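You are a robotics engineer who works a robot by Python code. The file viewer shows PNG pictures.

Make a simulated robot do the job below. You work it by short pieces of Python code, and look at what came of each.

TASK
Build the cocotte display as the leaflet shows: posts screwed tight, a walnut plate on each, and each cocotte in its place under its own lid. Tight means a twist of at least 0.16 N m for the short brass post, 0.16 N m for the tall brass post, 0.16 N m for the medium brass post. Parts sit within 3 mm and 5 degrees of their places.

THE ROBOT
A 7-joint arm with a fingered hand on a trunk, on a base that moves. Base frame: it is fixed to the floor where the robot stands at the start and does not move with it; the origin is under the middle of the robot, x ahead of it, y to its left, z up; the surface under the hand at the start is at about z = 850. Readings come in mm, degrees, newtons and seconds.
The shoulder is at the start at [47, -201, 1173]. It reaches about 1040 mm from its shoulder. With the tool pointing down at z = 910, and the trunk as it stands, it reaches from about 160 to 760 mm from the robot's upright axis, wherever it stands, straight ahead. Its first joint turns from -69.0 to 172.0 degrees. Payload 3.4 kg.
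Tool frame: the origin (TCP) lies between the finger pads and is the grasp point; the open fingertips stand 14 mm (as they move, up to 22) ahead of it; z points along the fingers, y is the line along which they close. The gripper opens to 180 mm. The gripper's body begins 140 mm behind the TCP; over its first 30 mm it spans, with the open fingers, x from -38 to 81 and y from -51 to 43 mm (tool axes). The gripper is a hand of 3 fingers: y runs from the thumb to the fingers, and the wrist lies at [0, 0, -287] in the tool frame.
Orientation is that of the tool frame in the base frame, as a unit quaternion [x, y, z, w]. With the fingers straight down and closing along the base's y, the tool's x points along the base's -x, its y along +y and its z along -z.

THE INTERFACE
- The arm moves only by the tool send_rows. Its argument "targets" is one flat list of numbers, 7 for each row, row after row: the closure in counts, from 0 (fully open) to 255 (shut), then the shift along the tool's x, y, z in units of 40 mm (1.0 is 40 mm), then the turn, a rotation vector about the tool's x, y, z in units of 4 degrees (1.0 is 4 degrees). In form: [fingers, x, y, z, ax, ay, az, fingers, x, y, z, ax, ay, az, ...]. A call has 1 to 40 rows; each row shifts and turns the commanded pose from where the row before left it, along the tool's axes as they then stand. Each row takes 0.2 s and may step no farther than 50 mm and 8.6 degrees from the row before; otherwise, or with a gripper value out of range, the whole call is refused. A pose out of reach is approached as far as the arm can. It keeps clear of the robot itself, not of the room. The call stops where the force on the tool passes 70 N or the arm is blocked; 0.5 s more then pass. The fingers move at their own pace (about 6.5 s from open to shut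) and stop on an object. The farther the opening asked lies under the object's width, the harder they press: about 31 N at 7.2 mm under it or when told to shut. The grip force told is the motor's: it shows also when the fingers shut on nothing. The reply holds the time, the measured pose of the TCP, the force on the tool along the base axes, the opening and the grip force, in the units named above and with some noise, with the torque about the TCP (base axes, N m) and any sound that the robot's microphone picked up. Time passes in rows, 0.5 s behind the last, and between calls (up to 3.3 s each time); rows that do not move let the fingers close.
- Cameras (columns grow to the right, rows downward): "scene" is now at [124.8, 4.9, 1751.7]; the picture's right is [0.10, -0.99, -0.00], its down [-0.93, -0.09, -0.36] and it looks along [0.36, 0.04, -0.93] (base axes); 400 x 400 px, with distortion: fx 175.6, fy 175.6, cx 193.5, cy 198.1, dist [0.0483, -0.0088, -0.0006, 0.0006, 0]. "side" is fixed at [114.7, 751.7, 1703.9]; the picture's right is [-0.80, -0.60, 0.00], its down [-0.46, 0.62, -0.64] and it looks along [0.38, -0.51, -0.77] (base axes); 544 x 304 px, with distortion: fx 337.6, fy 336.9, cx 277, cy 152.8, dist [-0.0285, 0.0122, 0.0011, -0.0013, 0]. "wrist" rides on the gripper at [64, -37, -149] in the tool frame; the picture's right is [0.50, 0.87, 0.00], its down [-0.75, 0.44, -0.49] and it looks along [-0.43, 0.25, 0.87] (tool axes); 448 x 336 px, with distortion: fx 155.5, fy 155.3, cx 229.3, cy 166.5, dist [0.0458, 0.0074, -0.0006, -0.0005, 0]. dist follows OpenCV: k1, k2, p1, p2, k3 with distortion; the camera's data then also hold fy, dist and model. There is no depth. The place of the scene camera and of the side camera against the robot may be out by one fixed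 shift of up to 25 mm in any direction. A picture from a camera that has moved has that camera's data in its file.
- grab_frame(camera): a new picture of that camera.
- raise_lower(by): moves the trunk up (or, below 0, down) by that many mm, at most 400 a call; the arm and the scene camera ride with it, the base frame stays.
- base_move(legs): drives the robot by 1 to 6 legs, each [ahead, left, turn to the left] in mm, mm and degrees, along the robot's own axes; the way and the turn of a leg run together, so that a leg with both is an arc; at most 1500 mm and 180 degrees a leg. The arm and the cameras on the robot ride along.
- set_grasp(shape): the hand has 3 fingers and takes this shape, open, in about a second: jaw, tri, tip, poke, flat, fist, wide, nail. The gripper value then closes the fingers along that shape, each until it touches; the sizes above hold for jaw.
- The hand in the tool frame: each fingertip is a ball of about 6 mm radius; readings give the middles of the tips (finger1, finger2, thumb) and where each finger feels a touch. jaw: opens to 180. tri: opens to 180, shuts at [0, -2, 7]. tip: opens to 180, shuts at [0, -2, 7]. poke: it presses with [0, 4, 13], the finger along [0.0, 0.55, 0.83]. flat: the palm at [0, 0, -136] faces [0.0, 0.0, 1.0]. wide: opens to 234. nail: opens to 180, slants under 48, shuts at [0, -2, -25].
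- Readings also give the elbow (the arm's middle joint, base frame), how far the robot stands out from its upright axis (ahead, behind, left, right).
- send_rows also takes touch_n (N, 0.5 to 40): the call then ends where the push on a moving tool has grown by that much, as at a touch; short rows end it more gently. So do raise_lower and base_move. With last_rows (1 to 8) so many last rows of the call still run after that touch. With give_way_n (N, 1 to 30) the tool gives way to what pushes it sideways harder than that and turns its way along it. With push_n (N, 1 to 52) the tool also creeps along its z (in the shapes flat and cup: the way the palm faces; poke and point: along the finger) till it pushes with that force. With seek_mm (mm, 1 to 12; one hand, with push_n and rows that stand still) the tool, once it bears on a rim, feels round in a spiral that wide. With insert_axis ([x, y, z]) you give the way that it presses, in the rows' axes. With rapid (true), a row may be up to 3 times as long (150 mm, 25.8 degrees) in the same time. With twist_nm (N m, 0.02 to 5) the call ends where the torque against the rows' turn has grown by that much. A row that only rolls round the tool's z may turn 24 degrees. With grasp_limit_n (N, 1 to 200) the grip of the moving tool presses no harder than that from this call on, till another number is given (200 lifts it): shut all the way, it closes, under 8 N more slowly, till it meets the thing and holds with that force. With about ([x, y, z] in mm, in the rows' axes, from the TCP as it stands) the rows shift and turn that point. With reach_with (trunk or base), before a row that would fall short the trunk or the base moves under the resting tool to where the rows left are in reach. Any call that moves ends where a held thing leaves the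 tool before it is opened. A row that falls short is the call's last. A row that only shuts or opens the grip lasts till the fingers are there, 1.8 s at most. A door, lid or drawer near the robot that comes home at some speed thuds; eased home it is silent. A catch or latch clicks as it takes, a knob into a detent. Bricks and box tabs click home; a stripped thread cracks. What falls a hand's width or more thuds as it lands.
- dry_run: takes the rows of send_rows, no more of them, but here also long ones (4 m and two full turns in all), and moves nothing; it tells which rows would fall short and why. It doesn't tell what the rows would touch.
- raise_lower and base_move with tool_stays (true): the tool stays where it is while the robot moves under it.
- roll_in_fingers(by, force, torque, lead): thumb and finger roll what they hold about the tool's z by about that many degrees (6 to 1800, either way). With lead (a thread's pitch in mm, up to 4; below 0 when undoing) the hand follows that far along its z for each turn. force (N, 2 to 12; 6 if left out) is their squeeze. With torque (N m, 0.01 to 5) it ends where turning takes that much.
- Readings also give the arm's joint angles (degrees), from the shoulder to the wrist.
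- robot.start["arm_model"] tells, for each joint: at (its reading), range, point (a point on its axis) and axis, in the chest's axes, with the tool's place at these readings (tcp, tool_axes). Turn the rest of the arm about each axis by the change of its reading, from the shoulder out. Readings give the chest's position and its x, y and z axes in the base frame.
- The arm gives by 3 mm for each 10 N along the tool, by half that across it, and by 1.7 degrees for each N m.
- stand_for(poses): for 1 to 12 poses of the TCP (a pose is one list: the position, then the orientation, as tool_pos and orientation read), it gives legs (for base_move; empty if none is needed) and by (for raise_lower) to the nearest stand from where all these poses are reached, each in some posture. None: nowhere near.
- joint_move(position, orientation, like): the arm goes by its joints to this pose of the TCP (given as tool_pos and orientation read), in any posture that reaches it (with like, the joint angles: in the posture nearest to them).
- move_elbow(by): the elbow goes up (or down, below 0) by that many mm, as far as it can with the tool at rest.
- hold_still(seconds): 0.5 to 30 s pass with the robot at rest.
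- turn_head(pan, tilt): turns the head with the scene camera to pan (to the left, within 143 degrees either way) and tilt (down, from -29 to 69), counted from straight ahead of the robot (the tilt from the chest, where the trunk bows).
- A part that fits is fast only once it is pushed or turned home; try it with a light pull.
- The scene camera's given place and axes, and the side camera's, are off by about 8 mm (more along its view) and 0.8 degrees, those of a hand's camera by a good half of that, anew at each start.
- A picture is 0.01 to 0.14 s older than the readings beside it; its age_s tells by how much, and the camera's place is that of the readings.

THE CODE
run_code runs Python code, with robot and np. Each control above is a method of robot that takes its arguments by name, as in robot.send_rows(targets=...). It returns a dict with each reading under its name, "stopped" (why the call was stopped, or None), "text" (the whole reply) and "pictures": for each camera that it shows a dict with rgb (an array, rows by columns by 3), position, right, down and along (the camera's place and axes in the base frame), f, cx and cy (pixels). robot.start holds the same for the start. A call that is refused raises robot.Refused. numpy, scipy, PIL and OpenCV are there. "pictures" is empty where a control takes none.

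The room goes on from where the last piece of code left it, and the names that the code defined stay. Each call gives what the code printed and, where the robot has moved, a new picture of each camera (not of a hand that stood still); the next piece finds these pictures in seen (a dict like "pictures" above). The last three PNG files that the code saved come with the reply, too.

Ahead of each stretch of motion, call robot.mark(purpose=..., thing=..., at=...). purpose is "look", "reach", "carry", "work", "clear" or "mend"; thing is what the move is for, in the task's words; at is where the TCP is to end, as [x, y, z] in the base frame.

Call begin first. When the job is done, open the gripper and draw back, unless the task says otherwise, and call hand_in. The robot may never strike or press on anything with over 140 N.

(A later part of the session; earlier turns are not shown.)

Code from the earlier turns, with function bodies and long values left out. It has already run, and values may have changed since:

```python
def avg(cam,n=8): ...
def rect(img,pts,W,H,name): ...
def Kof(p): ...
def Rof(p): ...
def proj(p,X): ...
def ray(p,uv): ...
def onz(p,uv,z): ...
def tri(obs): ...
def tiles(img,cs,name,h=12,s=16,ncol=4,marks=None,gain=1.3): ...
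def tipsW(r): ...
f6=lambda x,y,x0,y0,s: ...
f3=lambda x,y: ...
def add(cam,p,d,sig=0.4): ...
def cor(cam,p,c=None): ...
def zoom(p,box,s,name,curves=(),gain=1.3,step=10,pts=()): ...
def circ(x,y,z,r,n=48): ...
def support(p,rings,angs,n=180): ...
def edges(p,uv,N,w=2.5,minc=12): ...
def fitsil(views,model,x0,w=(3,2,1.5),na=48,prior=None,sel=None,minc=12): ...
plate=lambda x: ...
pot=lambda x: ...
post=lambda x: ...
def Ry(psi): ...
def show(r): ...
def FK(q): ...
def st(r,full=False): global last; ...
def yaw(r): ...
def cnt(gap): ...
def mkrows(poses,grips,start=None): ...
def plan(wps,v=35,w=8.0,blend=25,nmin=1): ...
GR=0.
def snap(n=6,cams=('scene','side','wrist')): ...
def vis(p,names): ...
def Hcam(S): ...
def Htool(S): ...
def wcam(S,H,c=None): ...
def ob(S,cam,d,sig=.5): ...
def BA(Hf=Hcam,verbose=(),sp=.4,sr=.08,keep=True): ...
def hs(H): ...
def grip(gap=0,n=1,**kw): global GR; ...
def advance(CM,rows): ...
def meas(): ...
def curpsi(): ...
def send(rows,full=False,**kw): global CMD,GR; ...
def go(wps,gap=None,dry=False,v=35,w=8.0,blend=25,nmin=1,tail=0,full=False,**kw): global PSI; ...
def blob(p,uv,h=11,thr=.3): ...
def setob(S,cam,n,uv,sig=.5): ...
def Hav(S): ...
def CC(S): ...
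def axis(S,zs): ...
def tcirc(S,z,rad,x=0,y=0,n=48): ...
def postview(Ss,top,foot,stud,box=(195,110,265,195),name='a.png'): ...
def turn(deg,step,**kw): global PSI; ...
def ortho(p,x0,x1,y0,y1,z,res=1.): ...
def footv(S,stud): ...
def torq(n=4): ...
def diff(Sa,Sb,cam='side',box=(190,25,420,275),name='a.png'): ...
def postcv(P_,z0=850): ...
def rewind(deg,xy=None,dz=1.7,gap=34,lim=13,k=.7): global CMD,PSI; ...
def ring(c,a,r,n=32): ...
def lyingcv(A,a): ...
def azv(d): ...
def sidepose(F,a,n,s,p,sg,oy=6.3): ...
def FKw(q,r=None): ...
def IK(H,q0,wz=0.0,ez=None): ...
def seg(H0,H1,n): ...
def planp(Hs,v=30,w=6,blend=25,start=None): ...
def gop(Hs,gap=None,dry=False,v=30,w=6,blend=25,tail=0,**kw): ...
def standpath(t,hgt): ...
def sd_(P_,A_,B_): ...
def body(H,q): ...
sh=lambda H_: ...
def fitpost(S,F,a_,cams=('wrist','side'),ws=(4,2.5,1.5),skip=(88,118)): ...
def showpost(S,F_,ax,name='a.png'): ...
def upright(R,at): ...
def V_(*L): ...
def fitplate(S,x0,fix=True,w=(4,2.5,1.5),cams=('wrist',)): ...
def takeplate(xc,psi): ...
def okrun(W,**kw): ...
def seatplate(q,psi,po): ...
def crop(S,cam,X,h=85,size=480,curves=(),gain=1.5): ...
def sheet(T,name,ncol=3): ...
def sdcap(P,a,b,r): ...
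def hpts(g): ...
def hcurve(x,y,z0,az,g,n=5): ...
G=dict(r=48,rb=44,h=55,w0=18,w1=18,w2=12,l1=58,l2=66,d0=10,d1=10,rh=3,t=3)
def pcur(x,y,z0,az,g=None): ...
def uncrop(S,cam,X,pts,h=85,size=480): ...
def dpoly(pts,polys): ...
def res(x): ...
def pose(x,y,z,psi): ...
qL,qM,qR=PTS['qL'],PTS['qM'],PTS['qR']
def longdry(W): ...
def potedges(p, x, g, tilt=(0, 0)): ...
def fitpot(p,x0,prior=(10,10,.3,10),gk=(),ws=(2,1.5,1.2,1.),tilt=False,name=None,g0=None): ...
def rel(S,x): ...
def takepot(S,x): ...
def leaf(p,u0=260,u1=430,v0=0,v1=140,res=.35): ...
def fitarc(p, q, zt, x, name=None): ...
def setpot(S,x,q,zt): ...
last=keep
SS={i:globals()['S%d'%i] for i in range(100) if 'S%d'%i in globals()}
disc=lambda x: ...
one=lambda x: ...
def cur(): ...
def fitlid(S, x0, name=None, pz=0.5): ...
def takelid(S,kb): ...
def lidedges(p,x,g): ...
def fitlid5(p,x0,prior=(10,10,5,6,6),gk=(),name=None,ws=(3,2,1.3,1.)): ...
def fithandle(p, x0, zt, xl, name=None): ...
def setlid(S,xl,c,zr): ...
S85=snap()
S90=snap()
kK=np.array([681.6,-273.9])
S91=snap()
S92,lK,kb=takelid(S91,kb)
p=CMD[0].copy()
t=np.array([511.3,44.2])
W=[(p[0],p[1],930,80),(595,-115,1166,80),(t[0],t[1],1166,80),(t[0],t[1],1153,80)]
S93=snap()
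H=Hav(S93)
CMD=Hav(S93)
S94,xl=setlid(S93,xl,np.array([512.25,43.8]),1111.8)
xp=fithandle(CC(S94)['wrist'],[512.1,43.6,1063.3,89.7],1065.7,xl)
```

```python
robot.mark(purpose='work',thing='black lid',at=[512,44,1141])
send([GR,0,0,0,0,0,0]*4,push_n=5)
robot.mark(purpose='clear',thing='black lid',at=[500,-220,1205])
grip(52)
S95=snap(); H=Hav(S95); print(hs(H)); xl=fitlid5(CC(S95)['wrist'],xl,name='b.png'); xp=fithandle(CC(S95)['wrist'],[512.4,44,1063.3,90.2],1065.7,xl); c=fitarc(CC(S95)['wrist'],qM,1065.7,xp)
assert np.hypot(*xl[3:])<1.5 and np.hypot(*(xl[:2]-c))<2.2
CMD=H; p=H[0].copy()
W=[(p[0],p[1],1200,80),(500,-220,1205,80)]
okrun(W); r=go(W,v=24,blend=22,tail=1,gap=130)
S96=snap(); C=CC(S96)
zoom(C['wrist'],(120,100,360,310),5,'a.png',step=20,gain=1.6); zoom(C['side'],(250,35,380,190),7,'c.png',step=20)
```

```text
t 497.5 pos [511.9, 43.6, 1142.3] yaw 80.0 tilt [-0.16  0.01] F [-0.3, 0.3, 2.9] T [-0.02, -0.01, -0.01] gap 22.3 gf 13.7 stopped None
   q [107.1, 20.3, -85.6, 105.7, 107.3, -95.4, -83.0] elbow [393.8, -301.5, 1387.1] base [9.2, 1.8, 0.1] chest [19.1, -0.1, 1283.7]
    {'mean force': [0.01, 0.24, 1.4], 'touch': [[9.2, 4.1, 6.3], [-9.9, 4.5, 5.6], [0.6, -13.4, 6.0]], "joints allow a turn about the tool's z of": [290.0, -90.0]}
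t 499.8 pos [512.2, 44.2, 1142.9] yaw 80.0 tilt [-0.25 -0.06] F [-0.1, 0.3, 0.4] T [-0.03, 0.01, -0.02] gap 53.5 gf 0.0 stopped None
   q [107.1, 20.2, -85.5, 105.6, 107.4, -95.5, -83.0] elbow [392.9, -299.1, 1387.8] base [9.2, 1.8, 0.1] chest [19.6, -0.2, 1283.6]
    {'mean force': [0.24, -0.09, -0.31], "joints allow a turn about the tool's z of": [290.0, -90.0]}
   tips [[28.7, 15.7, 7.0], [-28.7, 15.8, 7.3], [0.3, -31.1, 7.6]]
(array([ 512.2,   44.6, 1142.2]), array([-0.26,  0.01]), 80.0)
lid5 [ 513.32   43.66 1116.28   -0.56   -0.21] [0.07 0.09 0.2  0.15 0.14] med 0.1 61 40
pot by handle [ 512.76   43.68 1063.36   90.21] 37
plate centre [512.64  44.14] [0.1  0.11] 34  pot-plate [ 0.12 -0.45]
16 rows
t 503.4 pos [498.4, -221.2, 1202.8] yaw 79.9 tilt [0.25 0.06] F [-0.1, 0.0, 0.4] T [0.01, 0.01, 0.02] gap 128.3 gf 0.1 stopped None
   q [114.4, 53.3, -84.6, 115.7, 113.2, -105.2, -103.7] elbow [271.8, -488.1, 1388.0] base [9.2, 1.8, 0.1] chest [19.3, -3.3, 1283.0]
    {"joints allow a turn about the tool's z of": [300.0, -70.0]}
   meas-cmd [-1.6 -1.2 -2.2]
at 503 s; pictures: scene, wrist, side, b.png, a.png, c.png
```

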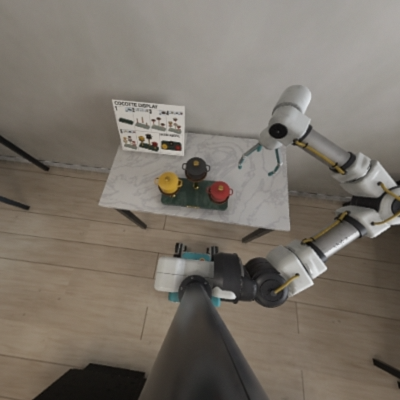

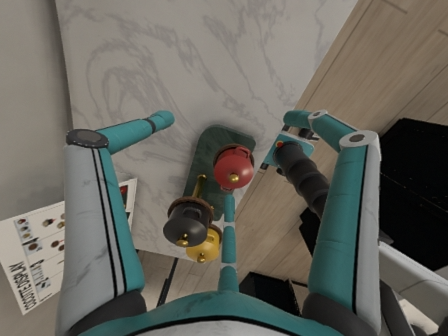

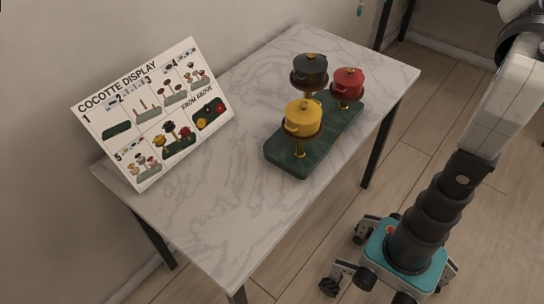

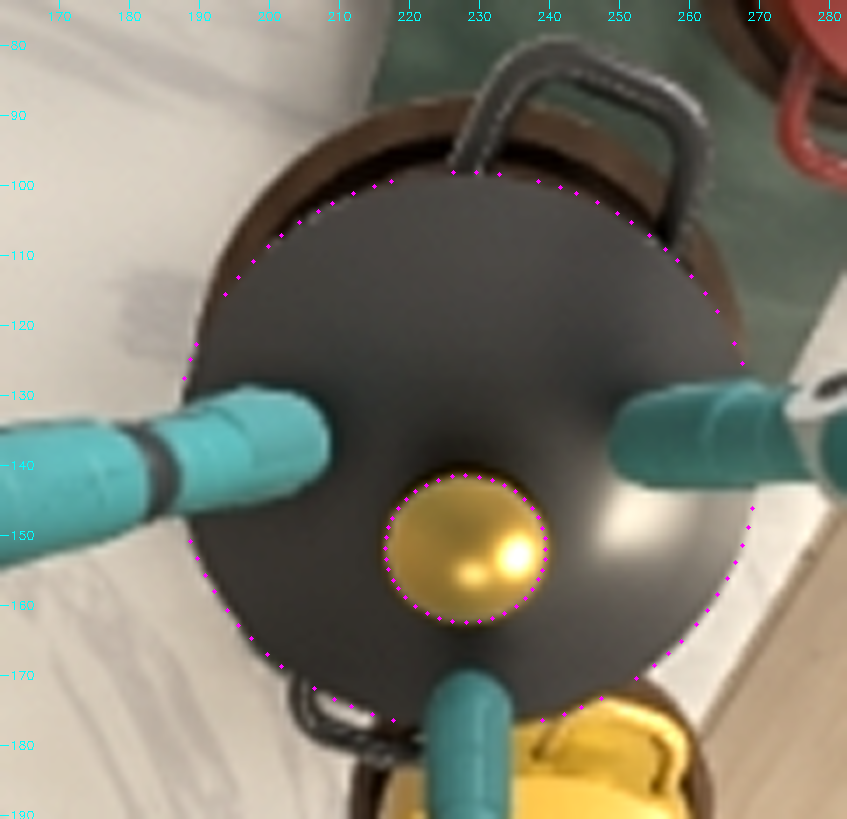

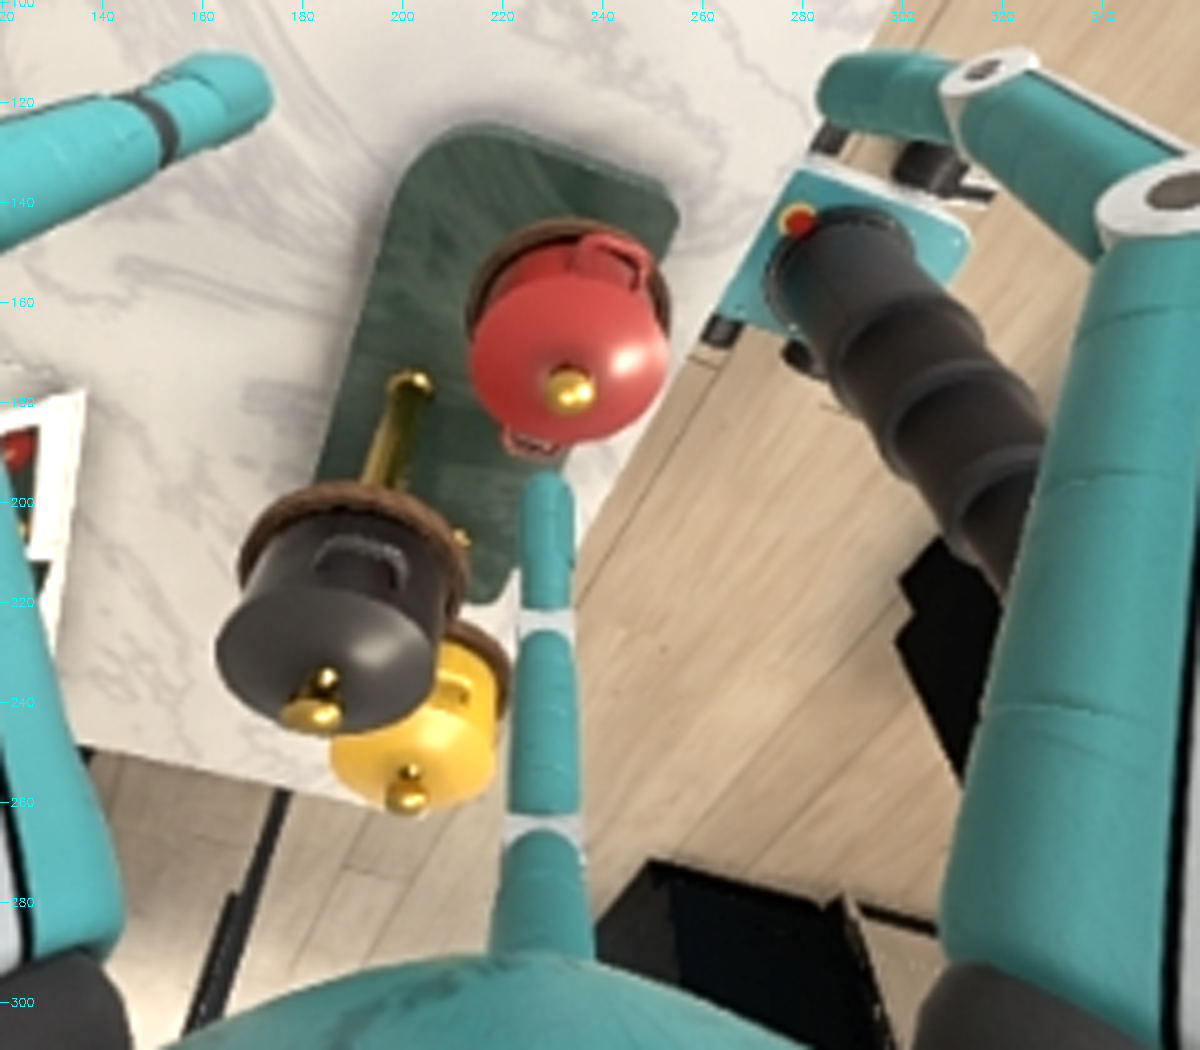

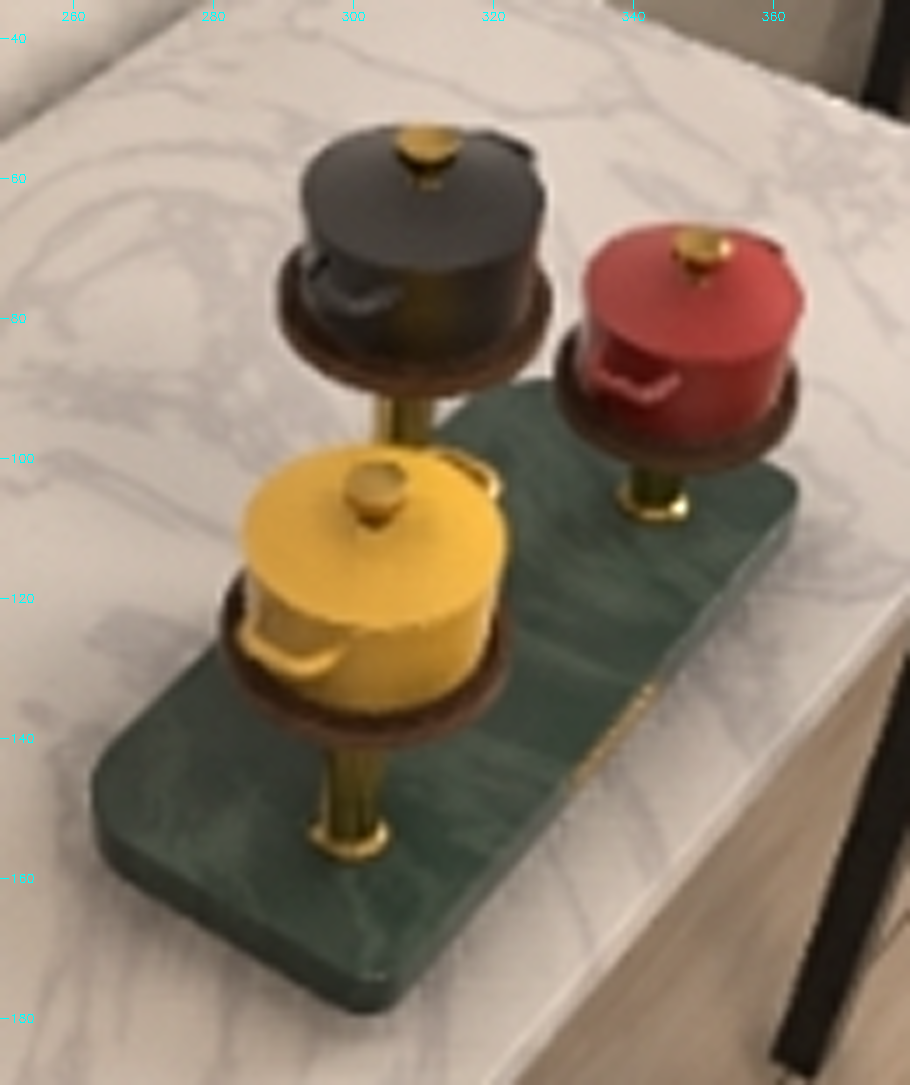

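```python
cv_=[]
for q_,zt in ((qL,1016),(qM,1065.7),(qR,965.1)):
    cv_+=[circ(q_[0],q_[1],zt,58.7),circ(q_[0],q_[1],zt+49.5,50.6),circ(q_[0],q_[1],zt+75,12.5,16),hcurve(q_[0],q_[1],zt-2.5,89.6,G,3)]
zoom(C['wrist'],(150,130,270,270),7,'a.png',step=20,gain=1.6,curves=cv_); zoom(C['side'],(270,40,375,165),8,'b.png',step=20,curves=cv_)
for n,q_,zt in (('R',qR,965.1),('K',qM,1065.7),('Y',qL,1016)):
    x,sg,m,E=fitsil([CC(S)['wrist'] for S in (S95,S96,S90 if n=='Y' else S85 if n=='R' else S94)]+[C['side']],one,[q_[0],q_[1],zt+75,12.5],prior=[5,5,5,.2],na=36,w=(1.5,1.2,1.)); print(n,'knob off the post axis',(x[:2]-q_[:2]).round(1),'over plate rim',round(x[2]-zt,1))
sheet([(leaf(CC(SS[i])[c_],-10,435,-10,310,.6)/1.15).astype(np.uint8) for i,c_ in ((1,'wrist'),(68,'side'))],'c.png',2)
```

```text
R knob off the post axis [ 1.8 -0.2] over plate rim 76.2
K knob off the post axis [1.1 1.1] over plate rim 75.6
Y knob off the post axis [ 2.4 -0.3] over plate rim 75.5
at 503 s; pictures: a.png, b.png, c.png
```

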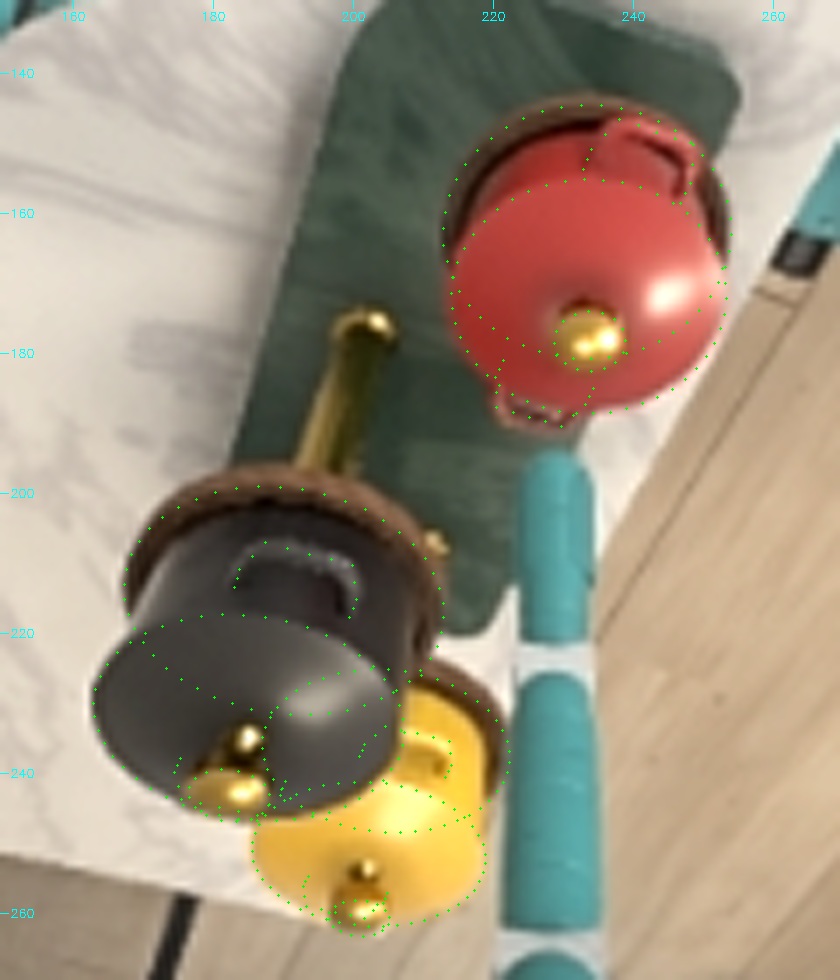

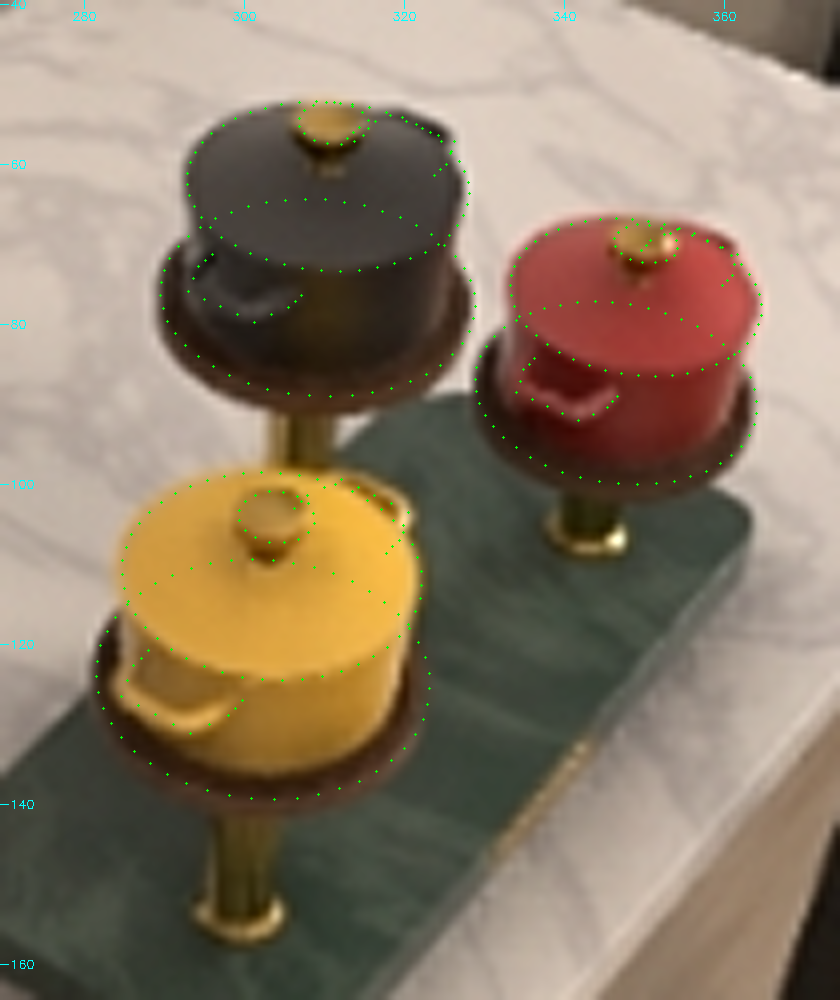

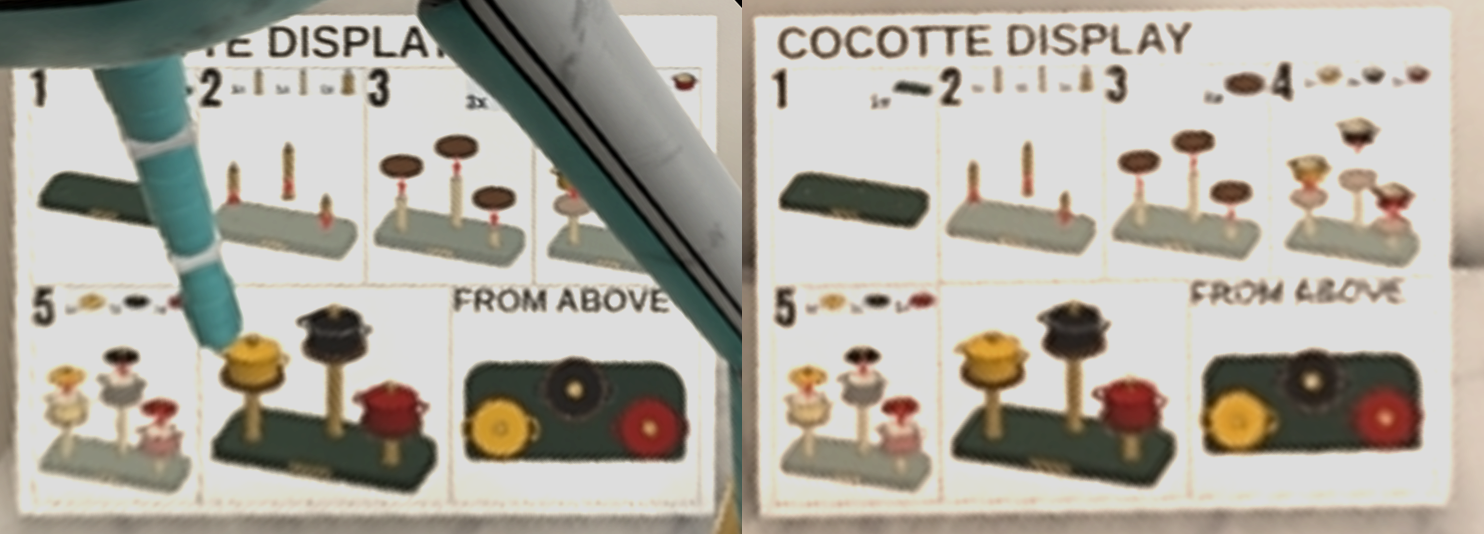

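Request:
hand_in()

```text
Handed in.
```

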